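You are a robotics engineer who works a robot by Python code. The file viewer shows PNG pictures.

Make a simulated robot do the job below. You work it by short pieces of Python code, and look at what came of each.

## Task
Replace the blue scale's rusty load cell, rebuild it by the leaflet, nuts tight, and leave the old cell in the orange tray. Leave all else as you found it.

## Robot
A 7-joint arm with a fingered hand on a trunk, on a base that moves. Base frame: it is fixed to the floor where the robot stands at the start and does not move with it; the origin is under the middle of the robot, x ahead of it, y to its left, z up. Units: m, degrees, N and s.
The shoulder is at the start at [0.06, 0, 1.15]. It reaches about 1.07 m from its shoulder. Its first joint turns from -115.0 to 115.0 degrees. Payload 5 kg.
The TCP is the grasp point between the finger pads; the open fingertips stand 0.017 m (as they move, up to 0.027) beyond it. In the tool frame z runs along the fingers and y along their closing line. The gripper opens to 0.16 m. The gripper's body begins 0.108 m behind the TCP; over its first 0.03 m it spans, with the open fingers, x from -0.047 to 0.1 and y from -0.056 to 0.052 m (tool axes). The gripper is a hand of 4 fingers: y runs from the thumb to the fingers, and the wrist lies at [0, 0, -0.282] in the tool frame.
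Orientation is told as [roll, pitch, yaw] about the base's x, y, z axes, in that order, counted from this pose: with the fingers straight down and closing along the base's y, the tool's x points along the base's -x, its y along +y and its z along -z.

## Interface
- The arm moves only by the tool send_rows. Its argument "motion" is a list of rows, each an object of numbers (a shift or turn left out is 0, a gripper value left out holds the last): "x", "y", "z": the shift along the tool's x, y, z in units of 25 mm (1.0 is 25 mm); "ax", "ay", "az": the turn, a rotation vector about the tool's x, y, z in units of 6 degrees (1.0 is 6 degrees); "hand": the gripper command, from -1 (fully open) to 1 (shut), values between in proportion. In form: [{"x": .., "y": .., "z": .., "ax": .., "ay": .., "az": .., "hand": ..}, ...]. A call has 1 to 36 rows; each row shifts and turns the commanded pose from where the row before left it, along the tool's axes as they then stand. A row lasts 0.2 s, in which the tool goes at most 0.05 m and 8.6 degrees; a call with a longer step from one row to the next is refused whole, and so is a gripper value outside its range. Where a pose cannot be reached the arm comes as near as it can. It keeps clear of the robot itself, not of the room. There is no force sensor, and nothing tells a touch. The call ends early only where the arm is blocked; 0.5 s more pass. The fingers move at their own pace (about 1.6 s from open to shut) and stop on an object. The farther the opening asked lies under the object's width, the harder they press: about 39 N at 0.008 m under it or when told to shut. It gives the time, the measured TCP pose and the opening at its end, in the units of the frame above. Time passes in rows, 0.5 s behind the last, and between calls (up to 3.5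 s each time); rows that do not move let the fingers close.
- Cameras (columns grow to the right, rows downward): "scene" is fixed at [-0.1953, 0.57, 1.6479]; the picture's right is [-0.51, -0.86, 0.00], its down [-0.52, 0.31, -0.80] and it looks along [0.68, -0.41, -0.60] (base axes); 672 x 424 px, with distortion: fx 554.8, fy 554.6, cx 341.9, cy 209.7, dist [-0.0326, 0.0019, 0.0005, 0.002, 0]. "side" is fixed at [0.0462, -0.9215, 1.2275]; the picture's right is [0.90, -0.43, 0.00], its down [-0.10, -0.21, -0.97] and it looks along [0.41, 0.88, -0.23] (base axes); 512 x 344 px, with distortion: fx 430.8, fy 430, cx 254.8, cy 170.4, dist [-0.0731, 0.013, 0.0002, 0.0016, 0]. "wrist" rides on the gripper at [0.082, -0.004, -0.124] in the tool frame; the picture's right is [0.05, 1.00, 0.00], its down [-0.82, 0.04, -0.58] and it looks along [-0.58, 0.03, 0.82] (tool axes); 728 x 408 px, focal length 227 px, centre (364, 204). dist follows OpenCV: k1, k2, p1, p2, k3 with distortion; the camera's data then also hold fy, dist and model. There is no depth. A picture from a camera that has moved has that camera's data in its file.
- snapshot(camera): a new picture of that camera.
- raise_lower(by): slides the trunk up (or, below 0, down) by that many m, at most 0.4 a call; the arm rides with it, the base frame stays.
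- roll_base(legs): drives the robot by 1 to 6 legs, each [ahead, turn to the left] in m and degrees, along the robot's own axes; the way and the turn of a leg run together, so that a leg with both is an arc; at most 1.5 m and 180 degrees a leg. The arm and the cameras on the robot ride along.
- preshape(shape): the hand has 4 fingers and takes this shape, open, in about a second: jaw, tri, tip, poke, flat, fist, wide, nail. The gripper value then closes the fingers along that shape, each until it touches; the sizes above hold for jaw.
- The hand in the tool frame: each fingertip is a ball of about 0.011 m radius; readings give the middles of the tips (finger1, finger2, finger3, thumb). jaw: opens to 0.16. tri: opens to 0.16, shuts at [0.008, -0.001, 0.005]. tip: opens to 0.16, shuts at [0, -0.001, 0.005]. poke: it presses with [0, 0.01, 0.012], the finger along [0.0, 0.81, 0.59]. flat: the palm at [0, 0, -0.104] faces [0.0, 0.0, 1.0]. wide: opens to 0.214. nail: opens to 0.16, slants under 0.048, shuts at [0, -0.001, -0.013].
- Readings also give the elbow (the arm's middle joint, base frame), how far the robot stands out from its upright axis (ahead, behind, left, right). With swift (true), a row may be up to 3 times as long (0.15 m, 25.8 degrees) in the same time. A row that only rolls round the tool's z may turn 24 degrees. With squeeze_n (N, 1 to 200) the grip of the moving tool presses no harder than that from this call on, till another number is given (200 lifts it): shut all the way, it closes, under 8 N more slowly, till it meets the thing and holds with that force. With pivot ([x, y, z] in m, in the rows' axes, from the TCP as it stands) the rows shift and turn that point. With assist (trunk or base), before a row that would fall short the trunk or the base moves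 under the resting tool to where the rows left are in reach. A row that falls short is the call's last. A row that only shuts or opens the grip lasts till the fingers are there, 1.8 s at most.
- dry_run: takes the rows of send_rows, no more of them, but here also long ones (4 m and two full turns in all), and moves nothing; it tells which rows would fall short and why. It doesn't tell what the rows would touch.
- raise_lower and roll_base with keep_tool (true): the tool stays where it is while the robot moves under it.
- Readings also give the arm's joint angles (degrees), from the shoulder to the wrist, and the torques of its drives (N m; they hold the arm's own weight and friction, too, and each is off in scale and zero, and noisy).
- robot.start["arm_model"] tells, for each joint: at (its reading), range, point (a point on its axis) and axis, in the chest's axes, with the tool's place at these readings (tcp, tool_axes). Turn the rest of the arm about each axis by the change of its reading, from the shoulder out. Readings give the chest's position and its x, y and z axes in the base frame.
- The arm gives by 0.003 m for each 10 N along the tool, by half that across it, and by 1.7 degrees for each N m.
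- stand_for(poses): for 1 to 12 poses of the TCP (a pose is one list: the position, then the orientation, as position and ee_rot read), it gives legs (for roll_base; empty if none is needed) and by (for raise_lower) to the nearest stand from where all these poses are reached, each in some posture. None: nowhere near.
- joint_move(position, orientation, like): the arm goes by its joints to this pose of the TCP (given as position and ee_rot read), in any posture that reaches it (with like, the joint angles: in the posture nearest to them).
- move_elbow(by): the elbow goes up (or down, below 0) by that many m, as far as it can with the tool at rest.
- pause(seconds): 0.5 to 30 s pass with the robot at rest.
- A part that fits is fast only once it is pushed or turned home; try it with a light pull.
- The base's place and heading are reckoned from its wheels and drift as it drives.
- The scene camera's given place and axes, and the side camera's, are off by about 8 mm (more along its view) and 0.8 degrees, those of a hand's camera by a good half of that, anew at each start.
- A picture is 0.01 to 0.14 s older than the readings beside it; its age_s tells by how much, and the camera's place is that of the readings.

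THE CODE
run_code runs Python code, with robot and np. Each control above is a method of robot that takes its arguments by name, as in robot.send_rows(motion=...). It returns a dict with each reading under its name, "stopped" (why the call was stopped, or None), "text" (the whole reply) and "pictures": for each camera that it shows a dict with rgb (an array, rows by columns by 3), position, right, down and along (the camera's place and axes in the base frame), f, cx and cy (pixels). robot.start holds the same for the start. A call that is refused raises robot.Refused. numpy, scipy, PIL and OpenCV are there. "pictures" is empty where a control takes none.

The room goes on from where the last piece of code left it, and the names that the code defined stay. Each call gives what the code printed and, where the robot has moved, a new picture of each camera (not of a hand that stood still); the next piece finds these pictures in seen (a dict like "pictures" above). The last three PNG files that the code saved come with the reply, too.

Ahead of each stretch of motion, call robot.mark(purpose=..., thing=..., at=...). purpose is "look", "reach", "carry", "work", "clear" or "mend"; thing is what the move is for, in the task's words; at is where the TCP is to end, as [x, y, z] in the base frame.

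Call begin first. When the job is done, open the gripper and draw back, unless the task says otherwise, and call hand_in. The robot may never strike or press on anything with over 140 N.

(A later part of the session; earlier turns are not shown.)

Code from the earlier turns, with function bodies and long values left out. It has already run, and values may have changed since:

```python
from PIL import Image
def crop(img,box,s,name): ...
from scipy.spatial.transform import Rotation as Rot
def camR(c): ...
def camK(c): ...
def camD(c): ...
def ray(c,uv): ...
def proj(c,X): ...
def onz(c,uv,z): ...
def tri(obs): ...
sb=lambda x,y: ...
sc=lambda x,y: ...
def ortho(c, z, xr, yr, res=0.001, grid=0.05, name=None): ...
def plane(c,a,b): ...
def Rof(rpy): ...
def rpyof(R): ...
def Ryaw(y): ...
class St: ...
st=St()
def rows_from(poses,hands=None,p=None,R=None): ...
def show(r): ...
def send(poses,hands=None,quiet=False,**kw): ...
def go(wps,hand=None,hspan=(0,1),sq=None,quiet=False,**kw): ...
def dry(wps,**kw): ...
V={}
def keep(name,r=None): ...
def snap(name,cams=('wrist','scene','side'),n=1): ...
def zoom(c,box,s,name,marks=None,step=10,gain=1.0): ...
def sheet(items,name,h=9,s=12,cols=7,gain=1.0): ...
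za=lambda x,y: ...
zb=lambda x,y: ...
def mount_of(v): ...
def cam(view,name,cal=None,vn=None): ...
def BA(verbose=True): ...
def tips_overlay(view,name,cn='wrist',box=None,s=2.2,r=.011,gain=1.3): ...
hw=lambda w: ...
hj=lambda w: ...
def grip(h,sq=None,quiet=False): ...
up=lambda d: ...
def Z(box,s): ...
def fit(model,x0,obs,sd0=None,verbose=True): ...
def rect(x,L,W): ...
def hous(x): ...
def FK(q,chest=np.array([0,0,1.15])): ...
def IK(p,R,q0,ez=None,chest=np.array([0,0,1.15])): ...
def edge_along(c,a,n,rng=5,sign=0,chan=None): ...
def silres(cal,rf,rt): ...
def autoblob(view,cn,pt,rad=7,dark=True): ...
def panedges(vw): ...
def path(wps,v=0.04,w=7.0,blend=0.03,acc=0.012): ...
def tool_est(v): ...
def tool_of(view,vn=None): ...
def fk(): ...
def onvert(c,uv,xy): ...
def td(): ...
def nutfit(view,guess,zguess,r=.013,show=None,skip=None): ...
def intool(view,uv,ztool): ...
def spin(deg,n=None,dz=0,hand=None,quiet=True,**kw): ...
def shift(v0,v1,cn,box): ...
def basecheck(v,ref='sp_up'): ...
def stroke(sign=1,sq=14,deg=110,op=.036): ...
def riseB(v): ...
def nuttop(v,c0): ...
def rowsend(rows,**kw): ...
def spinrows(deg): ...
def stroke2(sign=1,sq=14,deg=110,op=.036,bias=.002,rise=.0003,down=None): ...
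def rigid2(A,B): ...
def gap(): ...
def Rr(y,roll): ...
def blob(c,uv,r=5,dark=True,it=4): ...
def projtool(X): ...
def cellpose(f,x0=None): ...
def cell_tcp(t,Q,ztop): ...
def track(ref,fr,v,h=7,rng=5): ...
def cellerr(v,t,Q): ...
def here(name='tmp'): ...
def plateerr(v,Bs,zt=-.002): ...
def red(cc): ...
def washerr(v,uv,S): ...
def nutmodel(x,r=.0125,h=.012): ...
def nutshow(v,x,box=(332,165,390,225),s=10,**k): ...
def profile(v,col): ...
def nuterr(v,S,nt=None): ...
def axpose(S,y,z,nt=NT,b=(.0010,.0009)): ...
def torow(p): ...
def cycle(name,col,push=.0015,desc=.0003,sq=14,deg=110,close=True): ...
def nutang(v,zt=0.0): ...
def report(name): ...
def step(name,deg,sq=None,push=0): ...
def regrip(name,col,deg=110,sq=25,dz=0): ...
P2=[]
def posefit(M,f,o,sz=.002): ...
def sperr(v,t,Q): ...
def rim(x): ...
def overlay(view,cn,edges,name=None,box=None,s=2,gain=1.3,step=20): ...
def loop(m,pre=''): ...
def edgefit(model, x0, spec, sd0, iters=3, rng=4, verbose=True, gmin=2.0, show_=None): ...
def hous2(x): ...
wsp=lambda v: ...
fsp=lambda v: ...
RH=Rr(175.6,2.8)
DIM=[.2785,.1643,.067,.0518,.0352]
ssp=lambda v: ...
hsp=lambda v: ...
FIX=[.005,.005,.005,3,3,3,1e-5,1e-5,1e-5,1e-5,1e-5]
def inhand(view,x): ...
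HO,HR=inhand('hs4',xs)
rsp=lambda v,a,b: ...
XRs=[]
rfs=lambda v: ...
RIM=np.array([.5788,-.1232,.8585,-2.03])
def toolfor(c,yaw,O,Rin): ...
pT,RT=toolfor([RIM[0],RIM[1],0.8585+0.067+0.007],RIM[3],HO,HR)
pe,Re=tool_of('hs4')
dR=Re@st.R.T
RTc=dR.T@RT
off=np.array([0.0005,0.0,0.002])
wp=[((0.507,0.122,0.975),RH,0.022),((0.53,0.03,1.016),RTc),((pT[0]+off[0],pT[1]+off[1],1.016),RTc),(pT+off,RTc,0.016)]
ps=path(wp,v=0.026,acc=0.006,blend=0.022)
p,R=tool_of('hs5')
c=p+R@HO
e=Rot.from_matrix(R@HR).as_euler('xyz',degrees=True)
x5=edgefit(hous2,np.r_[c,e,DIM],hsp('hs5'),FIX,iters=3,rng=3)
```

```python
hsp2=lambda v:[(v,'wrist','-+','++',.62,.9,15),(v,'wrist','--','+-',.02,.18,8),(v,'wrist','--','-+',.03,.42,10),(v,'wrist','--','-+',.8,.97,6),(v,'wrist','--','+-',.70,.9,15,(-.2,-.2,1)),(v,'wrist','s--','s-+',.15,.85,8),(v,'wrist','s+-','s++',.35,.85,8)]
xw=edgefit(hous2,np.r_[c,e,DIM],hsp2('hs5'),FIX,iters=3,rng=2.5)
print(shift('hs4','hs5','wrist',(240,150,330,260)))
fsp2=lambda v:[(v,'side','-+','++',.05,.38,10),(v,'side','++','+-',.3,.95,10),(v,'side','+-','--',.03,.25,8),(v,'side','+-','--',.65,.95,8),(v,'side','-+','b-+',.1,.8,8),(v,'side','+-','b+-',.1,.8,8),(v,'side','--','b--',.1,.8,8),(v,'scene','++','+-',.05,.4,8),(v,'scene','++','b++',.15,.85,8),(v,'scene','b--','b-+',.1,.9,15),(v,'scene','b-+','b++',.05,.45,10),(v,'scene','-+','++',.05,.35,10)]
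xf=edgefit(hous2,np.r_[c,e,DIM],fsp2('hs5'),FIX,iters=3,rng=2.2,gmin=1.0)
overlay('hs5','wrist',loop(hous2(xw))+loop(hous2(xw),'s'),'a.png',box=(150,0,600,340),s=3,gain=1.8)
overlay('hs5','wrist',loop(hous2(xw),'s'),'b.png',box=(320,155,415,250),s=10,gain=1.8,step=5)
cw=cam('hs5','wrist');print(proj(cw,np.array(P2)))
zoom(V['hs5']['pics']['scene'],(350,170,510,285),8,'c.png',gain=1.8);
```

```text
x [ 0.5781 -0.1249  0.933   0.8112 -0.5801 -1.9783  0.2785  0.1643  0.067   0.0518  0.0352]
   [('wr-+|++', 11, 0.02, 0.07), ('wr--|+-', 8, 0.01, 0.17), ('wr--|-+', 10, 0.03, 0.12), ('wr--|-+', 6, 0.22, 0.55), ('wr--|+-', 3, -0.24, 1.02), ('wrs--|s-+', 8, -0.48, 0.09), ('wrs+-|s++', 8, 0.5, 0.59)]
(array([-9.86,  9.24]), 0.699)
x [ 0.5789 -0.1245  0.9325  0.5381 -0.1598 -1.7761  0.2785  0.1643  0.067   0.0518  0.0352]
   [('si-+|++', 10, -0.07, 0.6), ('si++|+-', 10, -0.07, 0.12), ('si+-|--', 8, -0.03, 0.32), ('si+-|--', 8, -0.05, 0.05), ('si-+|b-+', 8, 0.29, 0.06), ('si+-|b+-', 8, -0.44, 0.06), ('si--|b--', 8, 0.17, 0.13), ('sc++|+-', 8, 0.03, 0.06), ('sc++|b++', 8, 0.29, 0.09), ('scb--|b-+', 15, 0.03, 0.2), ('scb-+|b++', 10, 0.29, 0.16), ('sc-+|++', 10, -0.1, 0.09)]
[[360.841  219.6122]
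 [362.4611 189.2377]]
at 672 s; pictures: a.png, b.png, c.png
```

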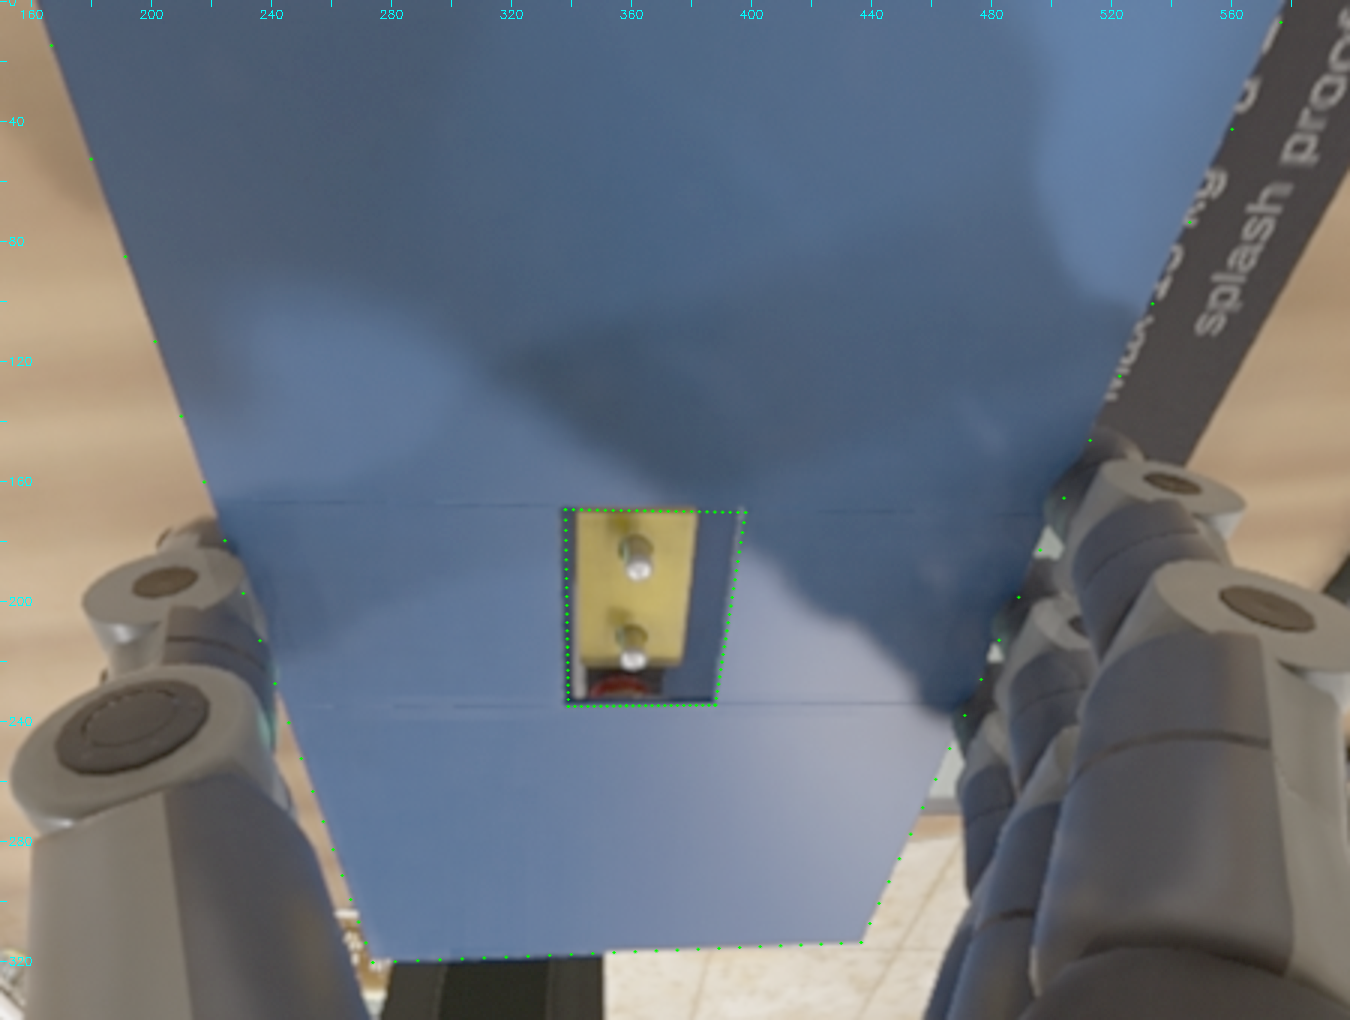

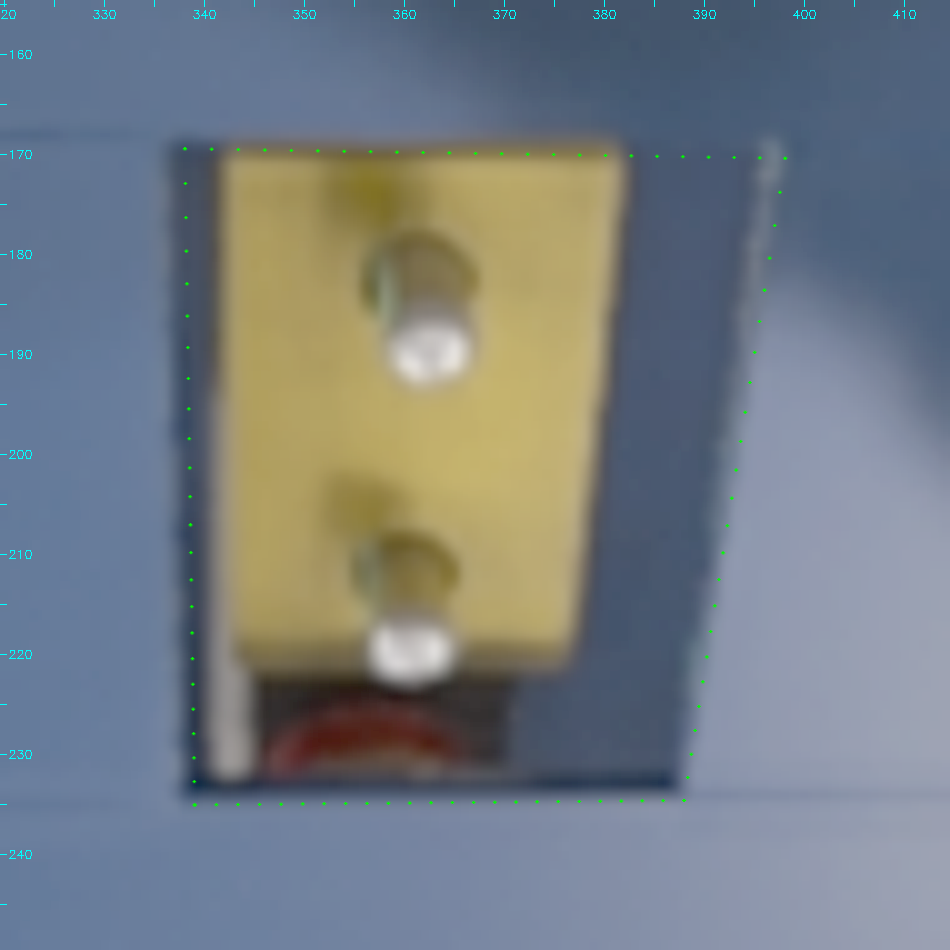

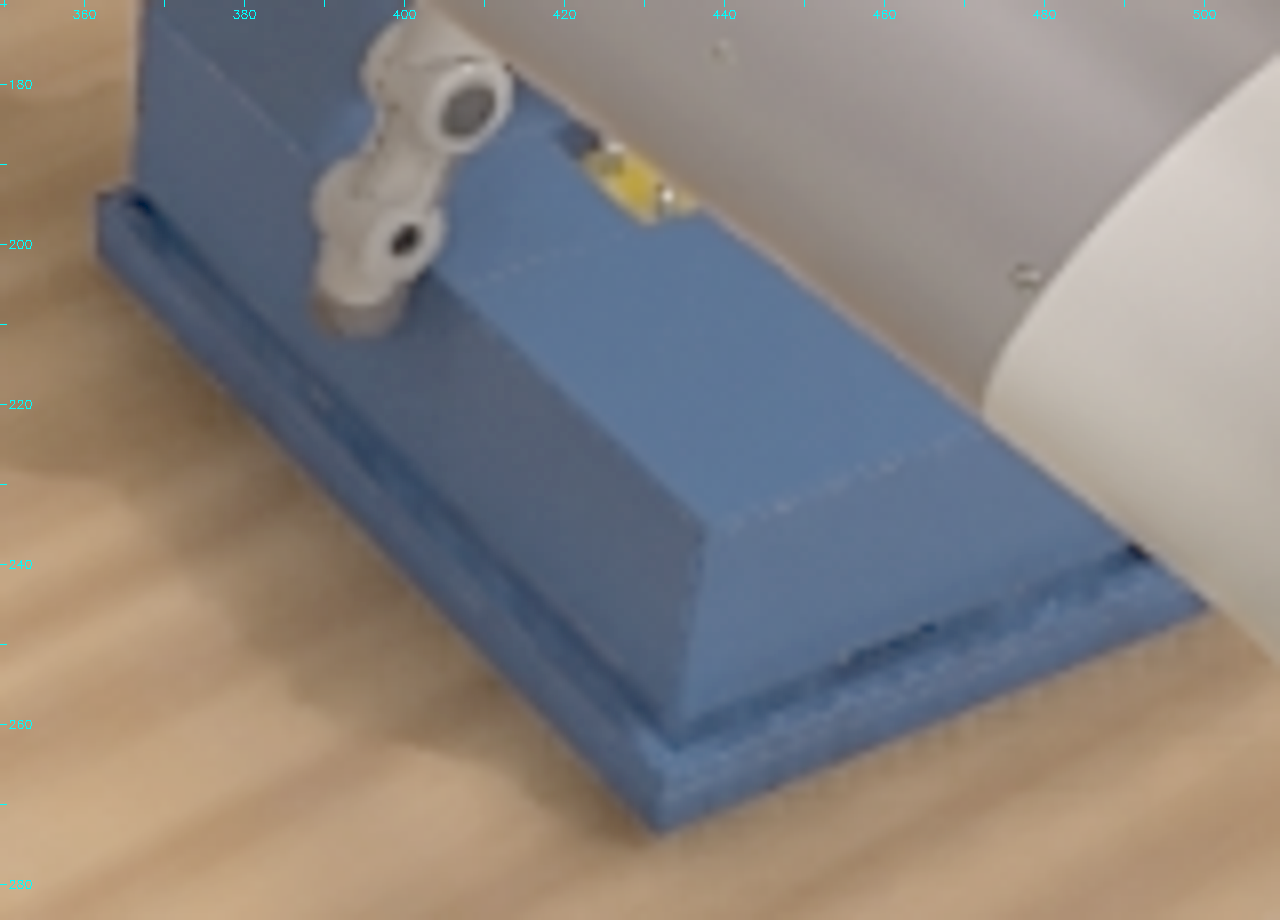

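```python
dRw=Rot.from_euler('xy',[-0.35,0.3],degrees=True).as_matrix();piv=np.array([.5788,-.1238,.866])
R1=dRw@st.R;p1=piv+dRw@(st.p-piv)+np.array([0,0.0004,0]);print(p1-st.p)
go([(p1-up(0.003),R1),(p1-up(0.0115),R1)],v=0.003)
fk();td();snap('hs6',n=2)
p,R=tool_of('hs6');c=p+R@HO;e=Rot.from_matrix(R@HR).as_euler('xyz',degrees=True);print('pred',c,e)
xw=edgefit(hous2,np.r_[c,e,DIM],hsp2('hs6'),FIX,iters=3,rng=2.5)
xf=edgefit(hous2,np.r_[c,e,DIM],[s for s in fsp2('hs6') if not(s[1]=='scene' and s[2][0]=='b')],FIX,iters=3,rng=2.2,gmin=1.0)
basecheck('hs6','w7')
zoom(V['hs6']['pics']['scene'],(350,160,510,285),7,'a.png',gain=1.8);zoom(V['hs6']['pics']['side'],(230,170,430,290),6,'b.png',gain=1.6);
```

```text
[ 0.0003  0.0008 -0.    ]
t 673.8 pos [0.5809, -0.1233, 0.9181] rot [3.2, -0.2, 177.9] w 0.1584 stopped None
  err mm [ 0.0947 -1.4461  0.1555] q [-39.7, 63.8, -76.1, 105.4, 41.9, 80.9, 11.1] tq [1.01, -17.92, -17.7, -2.96, -0.05, -0.58, -0.03]
  est [ 0.5813 -0.123   0.918 ] est-cmd [ 0.5 -1.2  0.1] [ 0.05 -0.22 -0.01]
  f2 [-0.0001  0.0915  0.0063] thumb [ 0.0006 -0.0928  0.0031] gap 0.1617 idle [0.0909 0.0061]
pred [ 0.5803 -0.1237  0.9229] [-0.3875  0.1376 -2.0149]
x [ 0.5808 -0.121   0.9238 -1.5957 -1.044  -2.8815  0.2785  0.1643  0.067   0.0518  0.0352]
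   [('wr-+|++', 11, -0.13, 0.75), ('wr--|+-', 8, 0.17, 0.09), ('wr--|-+', 10, 1.46, 1.09), ('wr--|-+', 6, -0.01, 0.93), ('wr--|+-', 8, -0.39, 0.93), ('wrs--|s-+', 8, -1.35, 0.55), ('wrs+-|s++', 8, 0.24, 0.24)]
x [ 0.58   -0.1237  0.9222  0.0004 -1.661  -1.7809  0.2785  0.1643  0.067   0.0518  0.0352]
   [('si-+|++', 10, -0.02, 0.19), ('si++|+-', 10, -0.05, 0.11), ('si+-|--', 8, -0.02, 0.52), ('si+-|--', 8, -0.03, 0.08), ('si-+|b-+', 8, 0.29, 0.1), ('si+-|b+-', 8, -0.42, 0.07), ('si--|b--', 8, 0.08, 0.37), ('sc++|+-', 8, 0.1, 0.65), ('sc++|b++', 8, 0.12, 0.11), ('sc-+|++', 10, 0.01, 0.16)]
  base shift px side (array([ 0.09, -0.04]), 0.988) (array([ 0.06, -0.06]), 0.995) scene (array([0.49, 0.23]), 0.555)
at 674 s; pictures: scene, wrist, side, a.png, b.png
```

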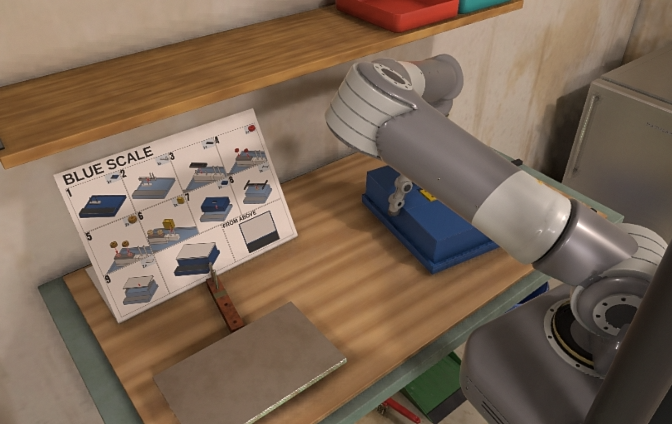

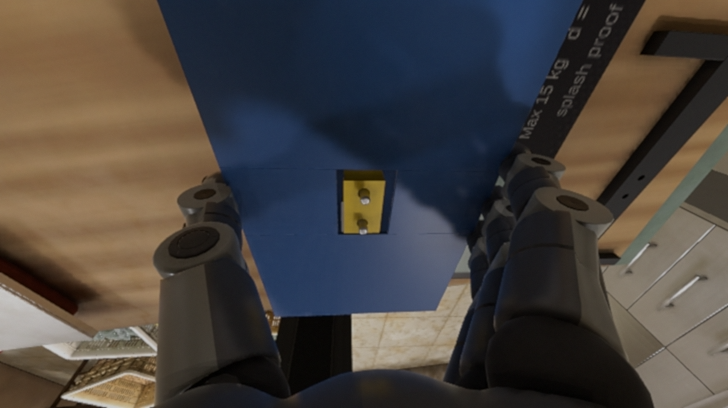

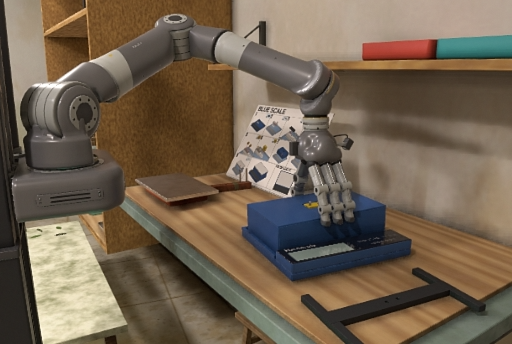

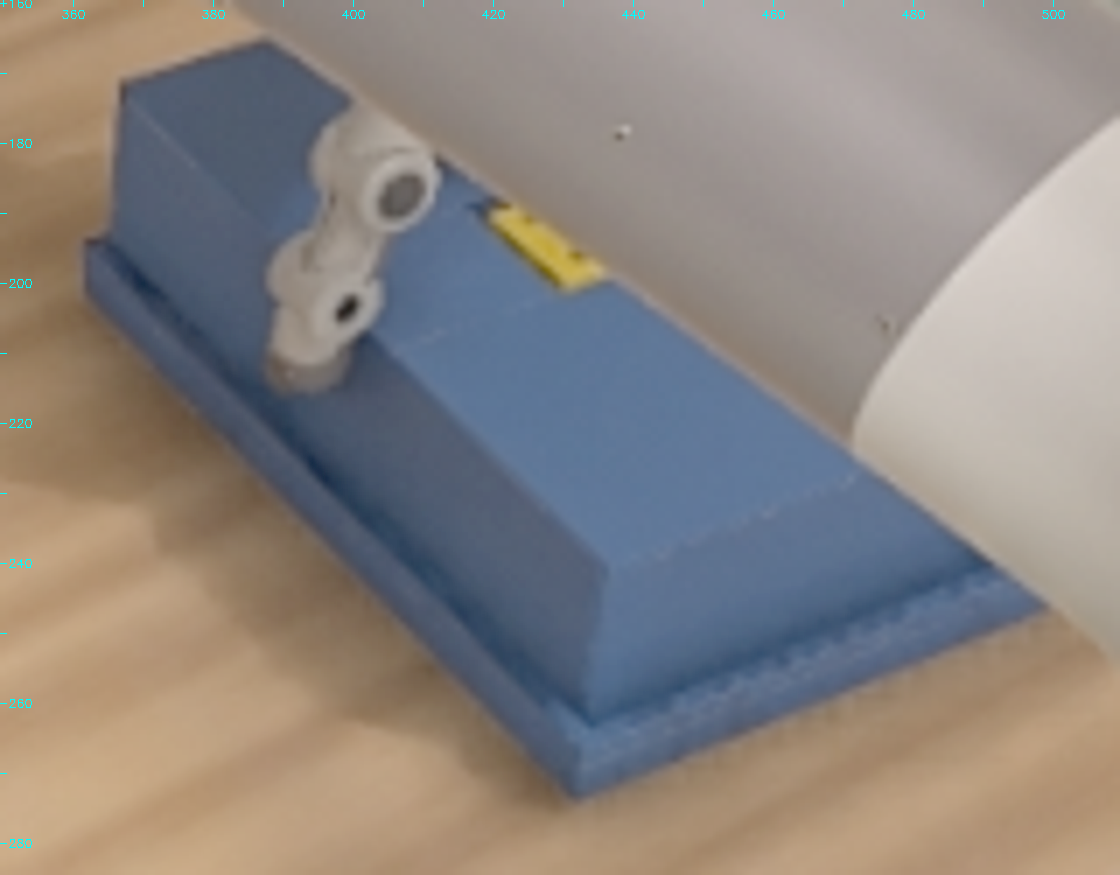

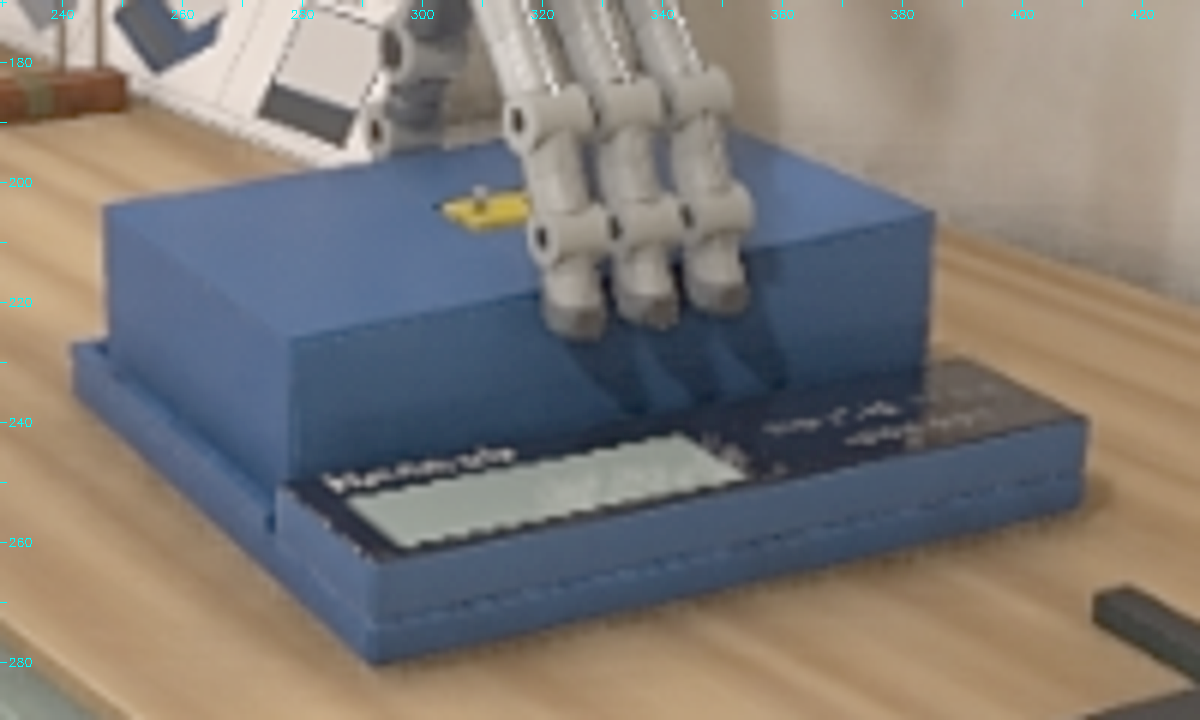

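```python
robot.mark(purpose='carry',thing='blue housing',at=[0.579,-0.122,0.912])
p0=st.p.copy();Ra=st.R.copy();ax=Rot.from_euler('z',-2,degrees=True).apply([0,1,0])
Rp=lambda d:Rot.from_rotvec(np.radians(d)*ax).as_matrix()@Ra
go([(p0+np.array([-.0030,0.0001,0.0006]),Ra),(p0+np.array([-.0026,0.0001,-0.002]),Rp(1.0))],v=0.0012,w=0.5,blend=0.0005)
fk();td();snap('hs7',n=2)
p,R=tool_of('hs7')
xf=edgefit(hous2,np.r_[p+R@HO,0,-.8,-1.8,DIM],[s for s in fsp2('hs7') if not(s[1]=='scene' and s[2][0]=='b')],FIX,iters=4,rng=2.5,gmin=1.0)
basecheck('hs7','w7')
zoom(V['hs7']['pics']['scene'],(350,160,510,285),7,'a.png',gain=1.8);
```

```text
t 675.1 pos [0.5783, -0.1236, 0.9174] rot [3.3, -1.1, 177.9] w 0.1577 stopped None
  err mm [ 0.0947 -1.8461  1.4555] q [-39.5, 63.8, -75.9, 105.0, 40.7, 81.6, 11.5] tq [0.35, -18.13, -16.19, -3.44, 0.41, 0.14, -0.1]
  est [ 0.5786 -0.1232  0.9176] est-cmd [ 0.4 -1.4  1.6] [ 0.01 -0.29 -0.07]
  f2 [-0.0005  0.0894  0.0058] thumb [-0.0002 -0.0941  0.0027] gap 0.1609 idle [0.0903 0.0057]
x [ 0.5776 -0.1232  0.9222  0.0137 -1.5778 -1.6727  0.2785  0.1643  0.067   0.0518  0.0352]
   [('si-+|++', 10, -0.03, 0.23), ('si++|+-', 10, -0.03, 0.13), ('si+-|--', 8, 0.05, 0.5), ('si+-|--', 8, -0.02, 0.07), ('si-+|b-+', 8, 0.36, 0.07), ('si+-|b+-', 8, -0.42, 0.09), ('si--|b--', 8, 0.04, 0.13), ('sc++|+-', 8, 0.08, 0.4), ('sc++|b++', 8, 0.11, 0.14), ('sc-+|++', 10, 0.03, 0.08)]
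  base shift px side (array([ 0.08, -0.04]), 0.988) (array([ 0.05, -0.03]), 0.995) scene (array([0.73, 0.12]), 0.558)
at 675 s; pictures: scene, wrist, side, a.png
```

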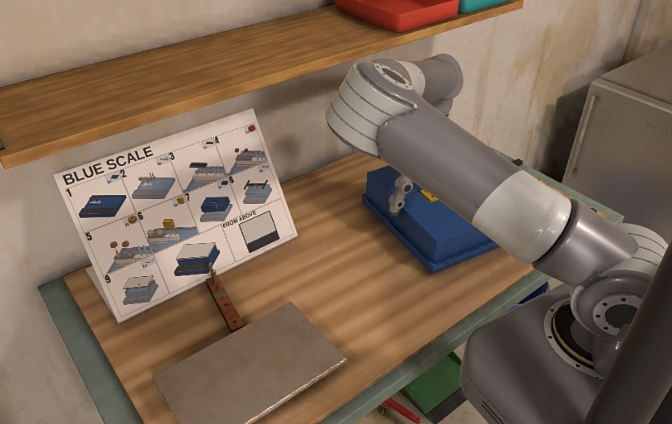

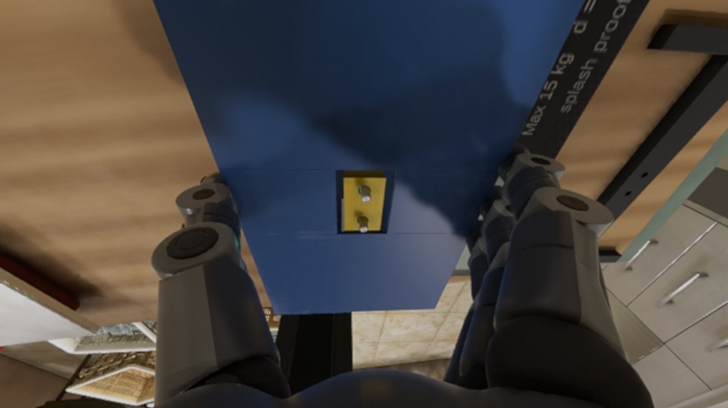

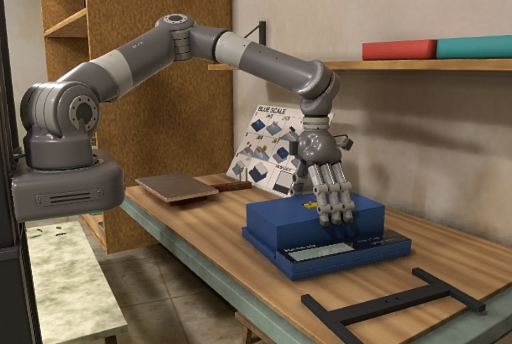

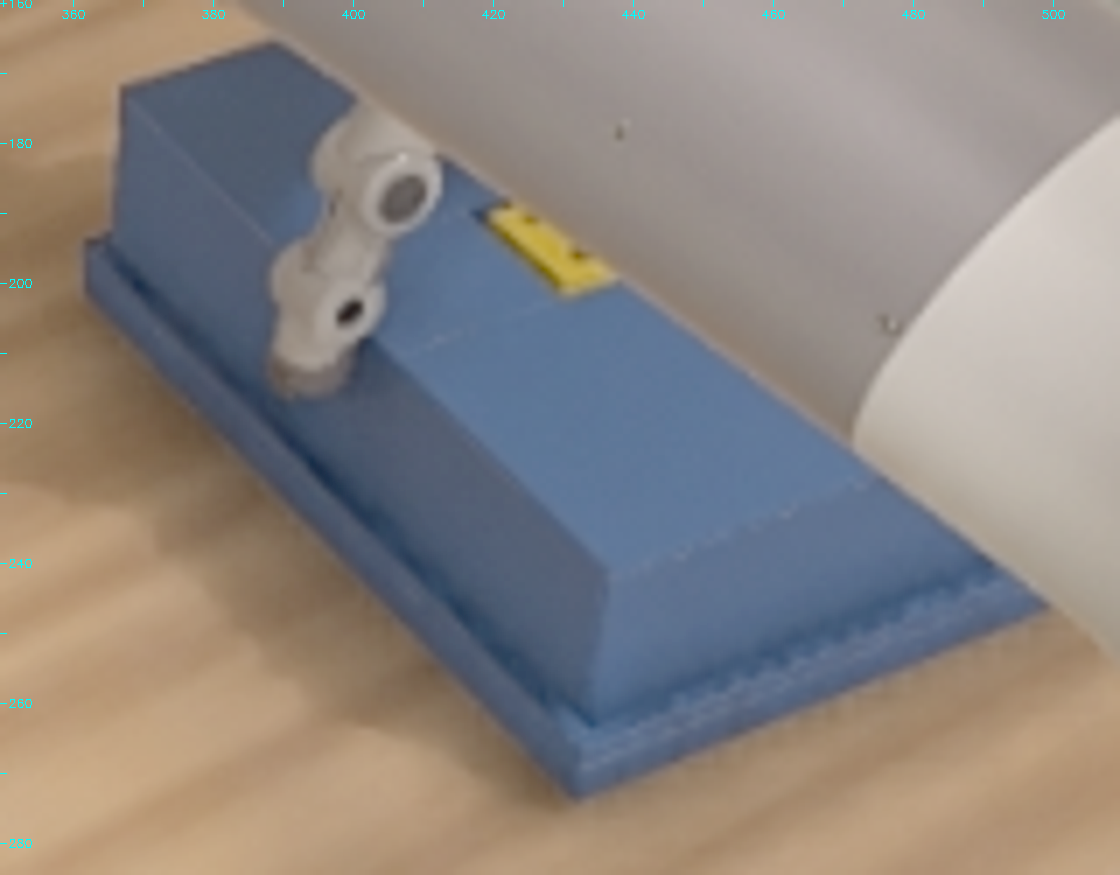

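```python
snap('hs7',n=6)
ims=[zoom(V['hs7']['pics']['wrist'],b,8,None,step=5,gain=1.9) for b in [(325,160,405,240),(255,270,335,350)]]+[zoom(V['hs7']['pics']['wrist'],b,8,None,step=5,gain=1.9) for b in [(400,250,480,330),(540,0,620,80)]]
Image.fromarray(np.vstack([np.hstack(ims[:2]),np.hstack(ims[2:])])).save('a.png')
ims=[zoom(V[k]['pics']['scene'],(352,160,402,225),12,None,step=5,gain=1.9) for k in ['hs7','s0']]
Image.fromarray(np.hstack(ims)).save('b.png')
hsp3=lambda v:[(v,'wrist','-+','++',.62,.9,15),(v,'wrist','--','+-',.02,.18,8),(v,'wrist','--','-+',.03,.42,10),(v,'wrist','--','-+',.5,.97,10),(v,'wrist','--','+-',.70,.9,15,(-.6,0,1)),(v,'wrist','--','+-',.70,.9,15,(.6,0,-1))]
xw=edgefit(hous2,np.r_[.5775,-.1235,.9225,0,-1.5,-1.9,DIM],hsp3('hs7'),FIX,iters=4,rng=4,gmin=1.)
overlay('hs7','wrist',loop(hous2(xw))+loop(hous2(xw),'s'),'c.png',box=(150,0,600,340),s=3,gain=1.8);
```

```text
x [ 0.5765 -0.1232  0.9224  0.5387 -1.9483 -1.9275  0.2785  0.1643  0.067   0.0518  0.0352]
   [('wr-+|++', 11, -0.02, 0.07), ('wr--|+-', 8, 0.02, 0.13), ('wr--|-+', 10, -0.11, 0.27), ('wr--|-+', 10, 0.06, 0.64), ('wr--|+-', 1, -1.84, 0.0), ('wr--|+-', 13, -0.0, 0.25)]
at 675 s; pictures: a.png, b.png, c.png
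```

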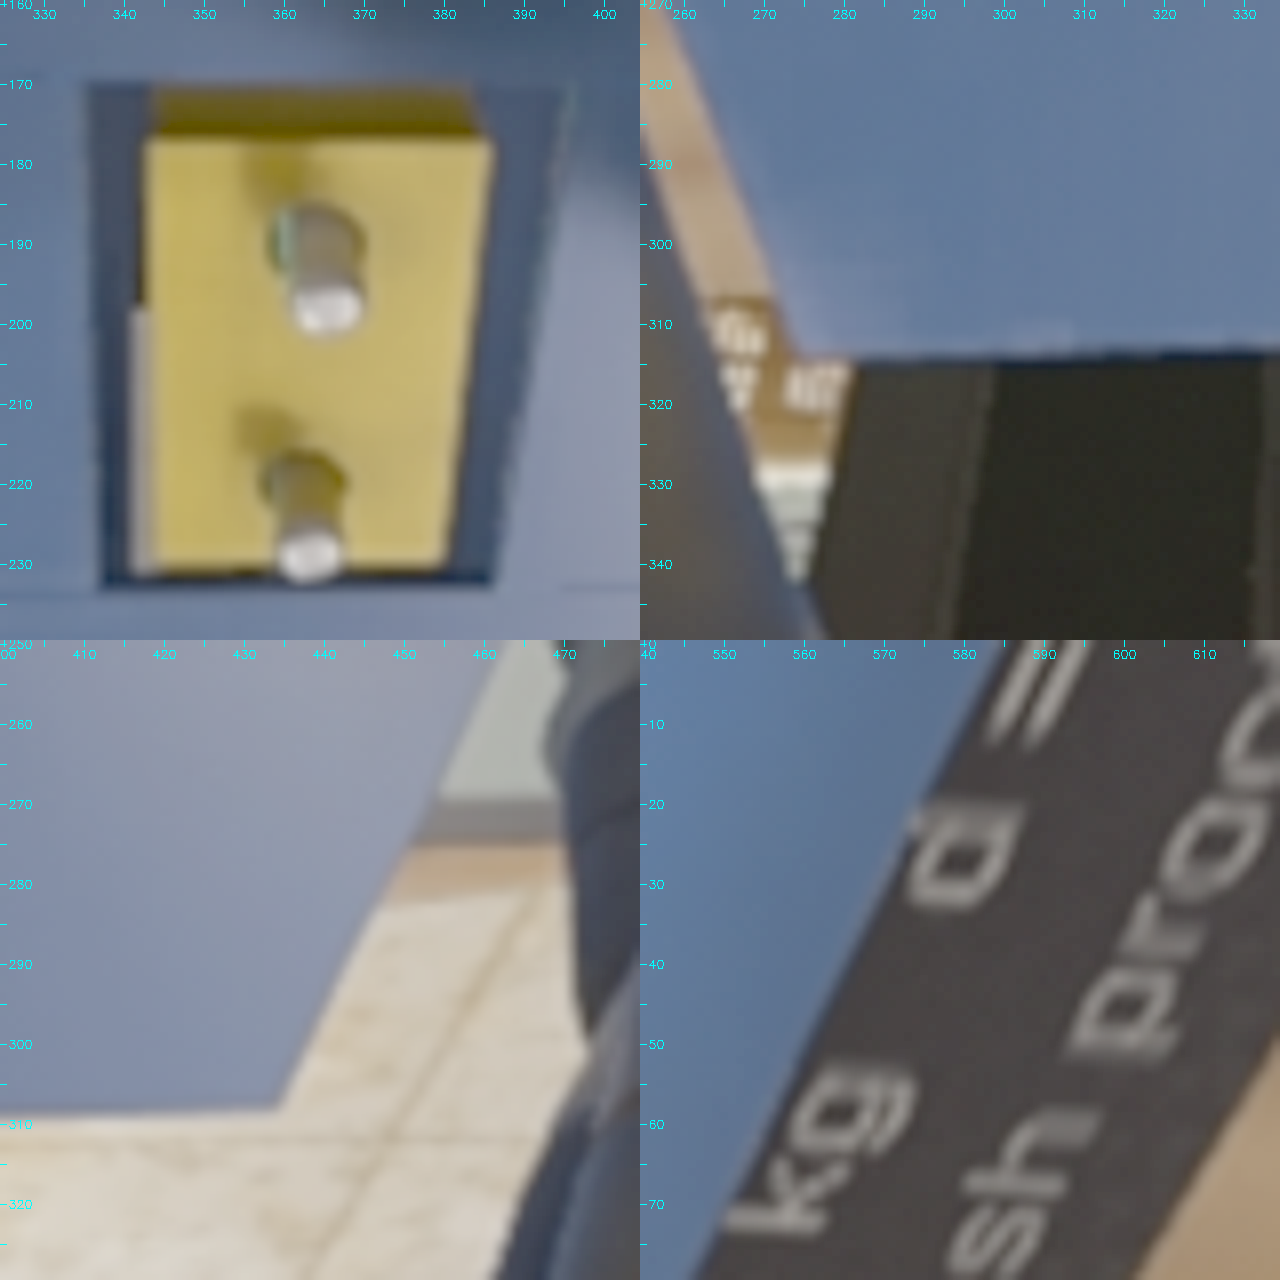

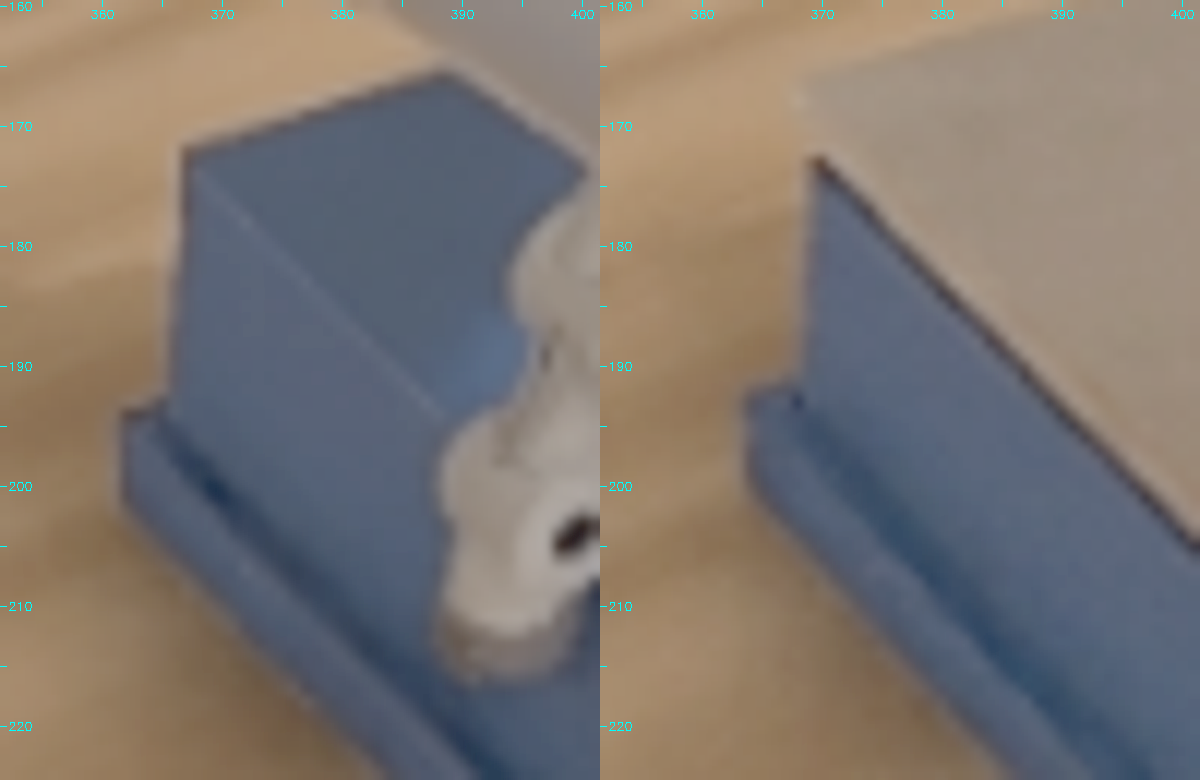

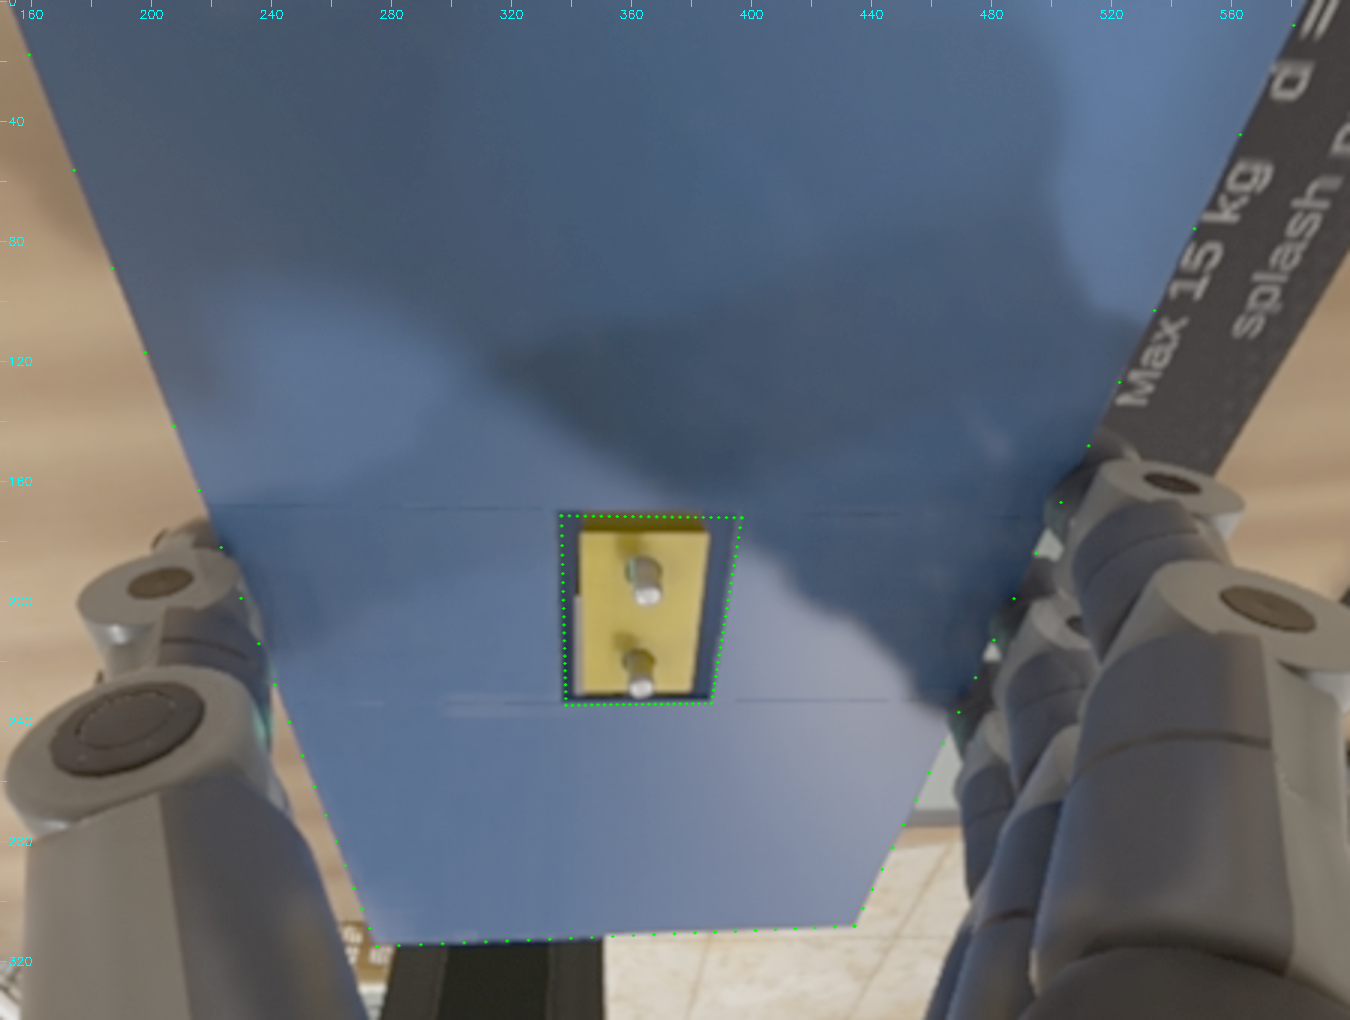

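```python
p0=st.p.copy();Ra=st.R.copy();Rb=Rot.from_euler('z',-0.3,degrees=True).as_matrix()@Ra
go([(p0+np.array([-.0002,-0.0002,0.0026]),Ra),(p0+np.array([-.0011,-0.0011,0.0026]),Rb)],v=0.0015,w=0.3,blend=0.001)
fk();td();snap('hs8',n=4)
p,R=tool_of('hs8')
xf=edgefit(hous2,np.r_[p+R@HO,0,-1.2,-1.9,DIM],[s for s in fsp2('hs8') if not(s[1]=='scene' and s[2][0]=='b')],FIX,iters=4,rng=2.5,gmin=1.0)
hsp4=lambda v:hsp3(v)[:4]+hsp3(v)[5:]+[(v,'wrist','s--','s-+',.05,.25,5),(v,'wrist','s--','s-+',.7,.95,5),(v,'wrist','s-+','s++',.6,.95,8),(v,'wrist','s--','s+-',.05,.35,6)]
for v in ['hs7','hs8']: xw=edgefit(hous2,np.r_[.5772,-.1232,.9225,0,-1.5,-1.9,DIM],hsp4(v),FIX,iters=4,rng=3,gmin=1.)
ims=[zoom(V[k]['pics']['scene'],(352,160,402,225),12,None,step=5,gain=1.9) for k in ['hs8','hs7']]
Image.fromarray(np.hstack(ims)).save('b.png')
```

```text
t 676.2 pos [0.5773, -0.1244, 0.9163] rot [3.0, -1.3, 178.0] w 0.1579 stopped None
  err mm [ 0.1947 -1.5461 -2.2445] q [-39.2, 63.7, -75.7, 105.1, 40.5, 81.7, 11.2] tq [0.95, -19.64, -20.16, -3.9, -0.19, -0.29, -0.16]
  est [ 0.5772 -0.1242  0.9164] est-cmd [ 0.1 -1.3 -2.1] [ 0.27 -0.06  0.28]
  f2 [0.0004 0.0901 0.0076] thumb [-0.0002 -0.0941  0.0027] gap 0.1616 idle [0.0892 0.0059]
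x [ 0.5765 -0.1237  0.9206  0.4885 -0.2059 -1.698   0.2785  0.1643  0.067   0.0518  0.0352]
   [('si-+|++', 10, -0.04, 0.24), ('si++|+-', 10, -0.1, 0.31), ('si+-|--', 8, -0.05, 0.18), ('si+-|--', 8, -0.03, 0.11), ('si-+|b-+', 8, 0.36, 0.05), ('si+-|b+-', 8, -0.45, 0.09), ('si--|b--', 8, 0.05, 0.1), ('sc++|+-', 8, 0.04, 0.14), ('sc++|b++', 8, 0.22, 0.6), ('sc-+|++', 10, 0.02, 0.07)]
x [ 0.5777 -0.1227  0.9226  0.1965 -1.7774 -2.0569  0.2785  0.1643  0.067   0.0518  0.0352]
   [('wr-+|++', 11, -0.13, 0.12), ('wr--|+-', 8, -0.02, 0.14), ('wr--|-+', 10, -0.31, 0.14), ('wr--|-+', 10, 0.42, 0.32), ('wr--|+-', 12, -0.09, 0.26), ('wrs--|s-+', 5, -0.05, 0.03), ('wrs--|s-+', 5, 0.0, 0.09), ('wrs-+|s++', 8, 0.63, 0.1), ('wrs--|s+-', 6, -0.31, 0.33)]
x [ 0.5763 -0.1232  0.9209  0.643  -0.3923 -1.965   0.2785  0.1643  0.067   0.0518  0.0352]
   [('wr-+|++', 11, -0.12, 0.12), ('wr--|+-', 8, 0.04, 0.15), ('wr--|-+', 10, -0.33, 0.15), ('wr--|-+', 10, 0.33, 0.28), ('wr--|+-', 12, -0.07, 0.09), ('wrs--|s-+', 5, -0.02, 0.05), ('wrs--|s-+', 5, -0.05, 0.12), ('wrs-+|s++', 8, 0.59, 0.18), ('wrs--|s+-', 6, -0.33, 0.34)]
at 676 s; pictures: scene, wrist, side, b.png
```

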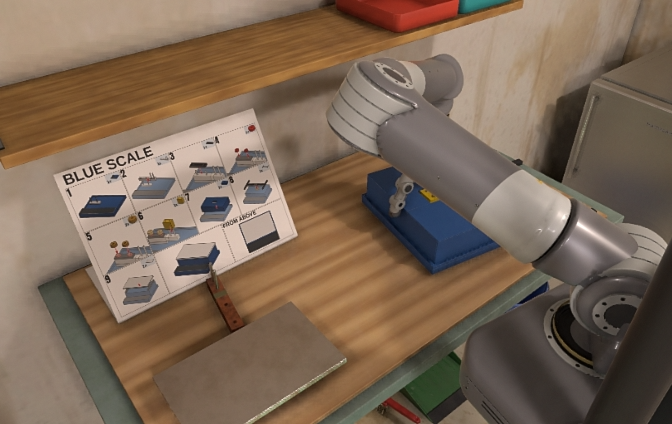

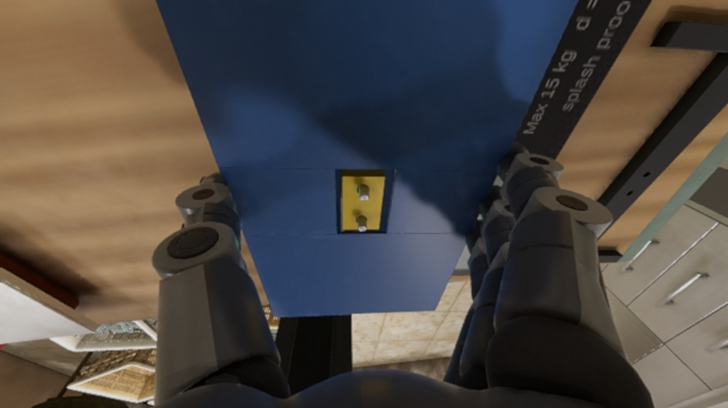

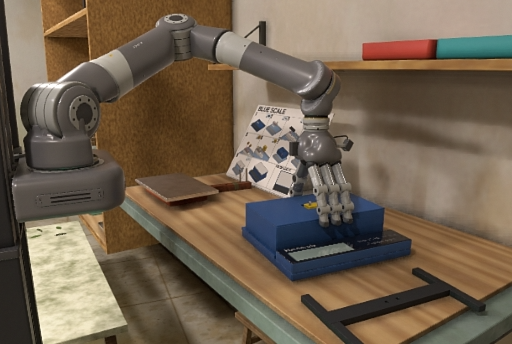

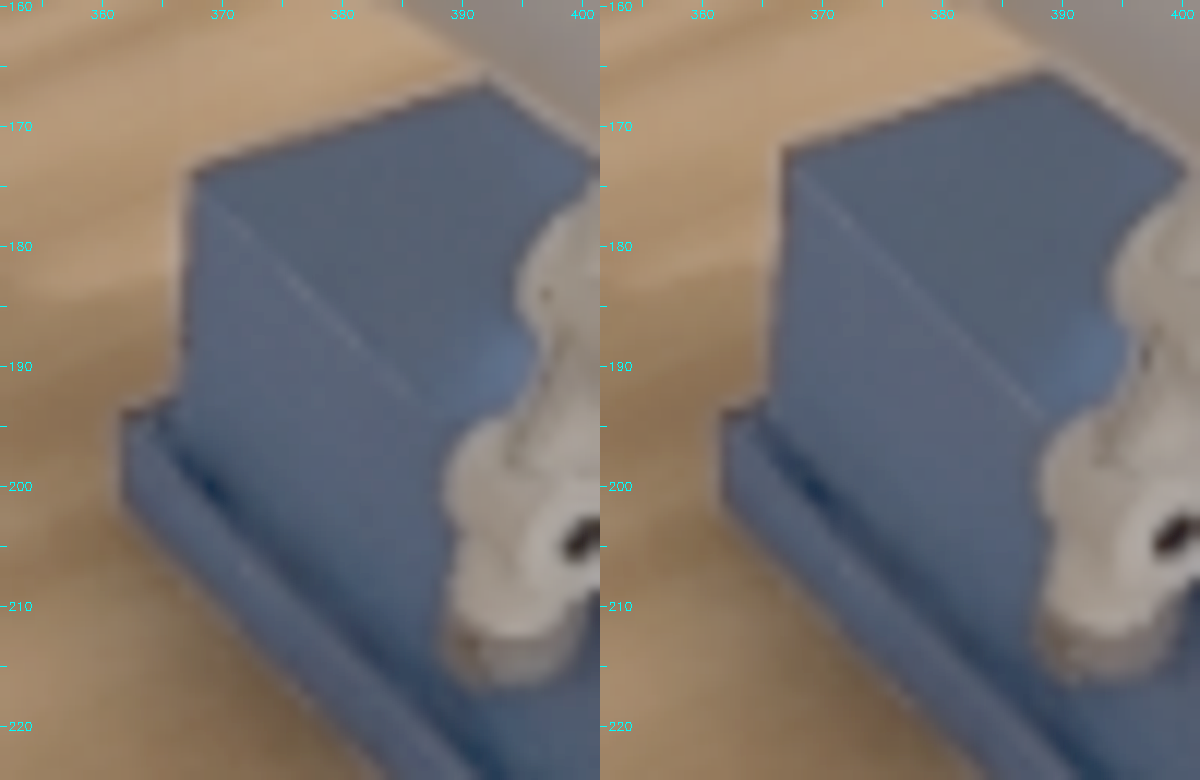

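```python
robot.mark(purpose='work',thing='blue housing',at=[0.578,-0.123,0.912])
p0=st.p.copy();Rc_=Rot.from_euler('z',0.25,degrees=True).as_matrix()@st.R
go([(p0+np.array([.0006,0,-0.0075]),Rc_)],v=0.0025)
fk();td();snap('hs9',n=4)
p,R=tool_of('hs9')
xf=edgefit(hous2,np.r_[p+R@HO,0,0,-1.9,DIM],[s for s in fsp2('hs9') if not(s[1]=='scene' and s[2][0]=='b')],FIX,iters=4,rng=2.5,gmin=1.0)
xw=edgefit(hous2,np.r_[.5772,-.1232,.919,0,0,-1.9,DIM],hsp4('hs9'),FIX,iters=4,rng=3,gmin=1.)
basecheck('hs9','w7')
x_=edgefit(hous2,np.r_[.579,-.128,.919,0,0,-4.1,DIM],[s for s in fsp2('h1') if not(s[1]=='scene' and s[2][0]=='b')],FIX,iters=4,rng=2.5,gmin=1.0)
ims=[zoom(V[k]['pics']['side'],(230,170,430,290),5,None,gain=1.6) for k in ['hs9','h1']]
Image.fromarray(np.vstack(ims)).save('b.png')
```

```text
t 677.3 pos [0.5786, -0.1251, 0.9138] rot [3.4, -1.3, 177.8] w 0.1574 stopped None
  err mm [ 0.8947 -2.2461  2.7555] q [-39.2, 64.1, -75.5, 105.0, 41.0, 81.2, 11.4] tq [1.47, -17.63, -14.79, -2.39, 0.1, -0.74, -0.06]
  est [ 0.5783 -0.1249  0.9136] est-cmd [ 0.5 -2.1  2.6] [-0.09 -0.1  -0.03]
  f2 [0.0004 0.0901 0.0076] thumb [-0.0002 -0.0941  0.0027] gap 0.1616 idle [0.0892 0.0059]
x [ 0.5769 -0.1242  0.9181 -0.0037  0.0426 -1.611   0.2785  0.1643  0.067   0.0518  0.0352]
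   [('si-+|++', 10, -0.04, 0.12), ('si++|+-', 10, -0.11, 0.21), ('si+-|--', 8, -0.05, 0.36), ('si+-|--', 8, -0.02, 0.06), ('si-+|b-+', 8, 0.35, 0.06), ('si+-|b+-', 8, -0.35, 0.08), ('si--|b--', 8, 0.07, 0.42), ('sc++|+-', 8, 0.08, 0.08), ('sc++|b++', 8, 0.15, 0.23), ('sc-+|++', 10, 0.04, 0.11)]
x [ 0.5782 -0.124   0.9188  0.2923 -0.0299 -2.0183  0.2785  0.1643  0.067   0.0518  0.0352]
   [('wr-+|++', 11, -0.17, 0.21), ('wr--|+-', 8, 0.05, 0.2), ('wr--|-+', 10, -0.28, 0.1), ('wr--|-+', 10, 0.44, 0.53), ('wr--|+-', 12, -0.04, 0.12), ('wrs--|s-+', 5, 1.05, 0.71), ('wrs--|s-+', 5, -0.38, 0.56), ('wrs-+|s++', 8, 0.79, 0.2), ('wrs--|s+-', 6, -0.36, 0.35)]
  base shift px side (array([ 0.05, -0.07]), 0.988) (array([ 0.05, -0.01]), 0.995) scene (array([0.8 , 0.26]), 0.541)
x [ 0.5785 -0.1274  0.9187  0.2463 -0.3424 -4.3349  0.2785  0.1643  0.067   0.0518  0.0352]
   [('si-+|++', 10, -0.19, 0.44), ('si++|+-', 10, -0.11, 1.15), ('si+-|--', 8, 0.32, 0.9), ('si+-|--', 8, -0.09, 0.4), ('si-+|b-+', 8, 0.14, 0.07), ('si+-|b+-', 8, -0.52, 0.18), ('si--|b--', 8, 0.09, 0.18), ('sc++|+-', 8, 1.58, 1.03), ('sc++|b++', 8, 0.2, 0.48), ('sc-+|++', 10, 0.02, 0.09)]
at 677 s; pictures: scene, wrist, side, b.png
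```

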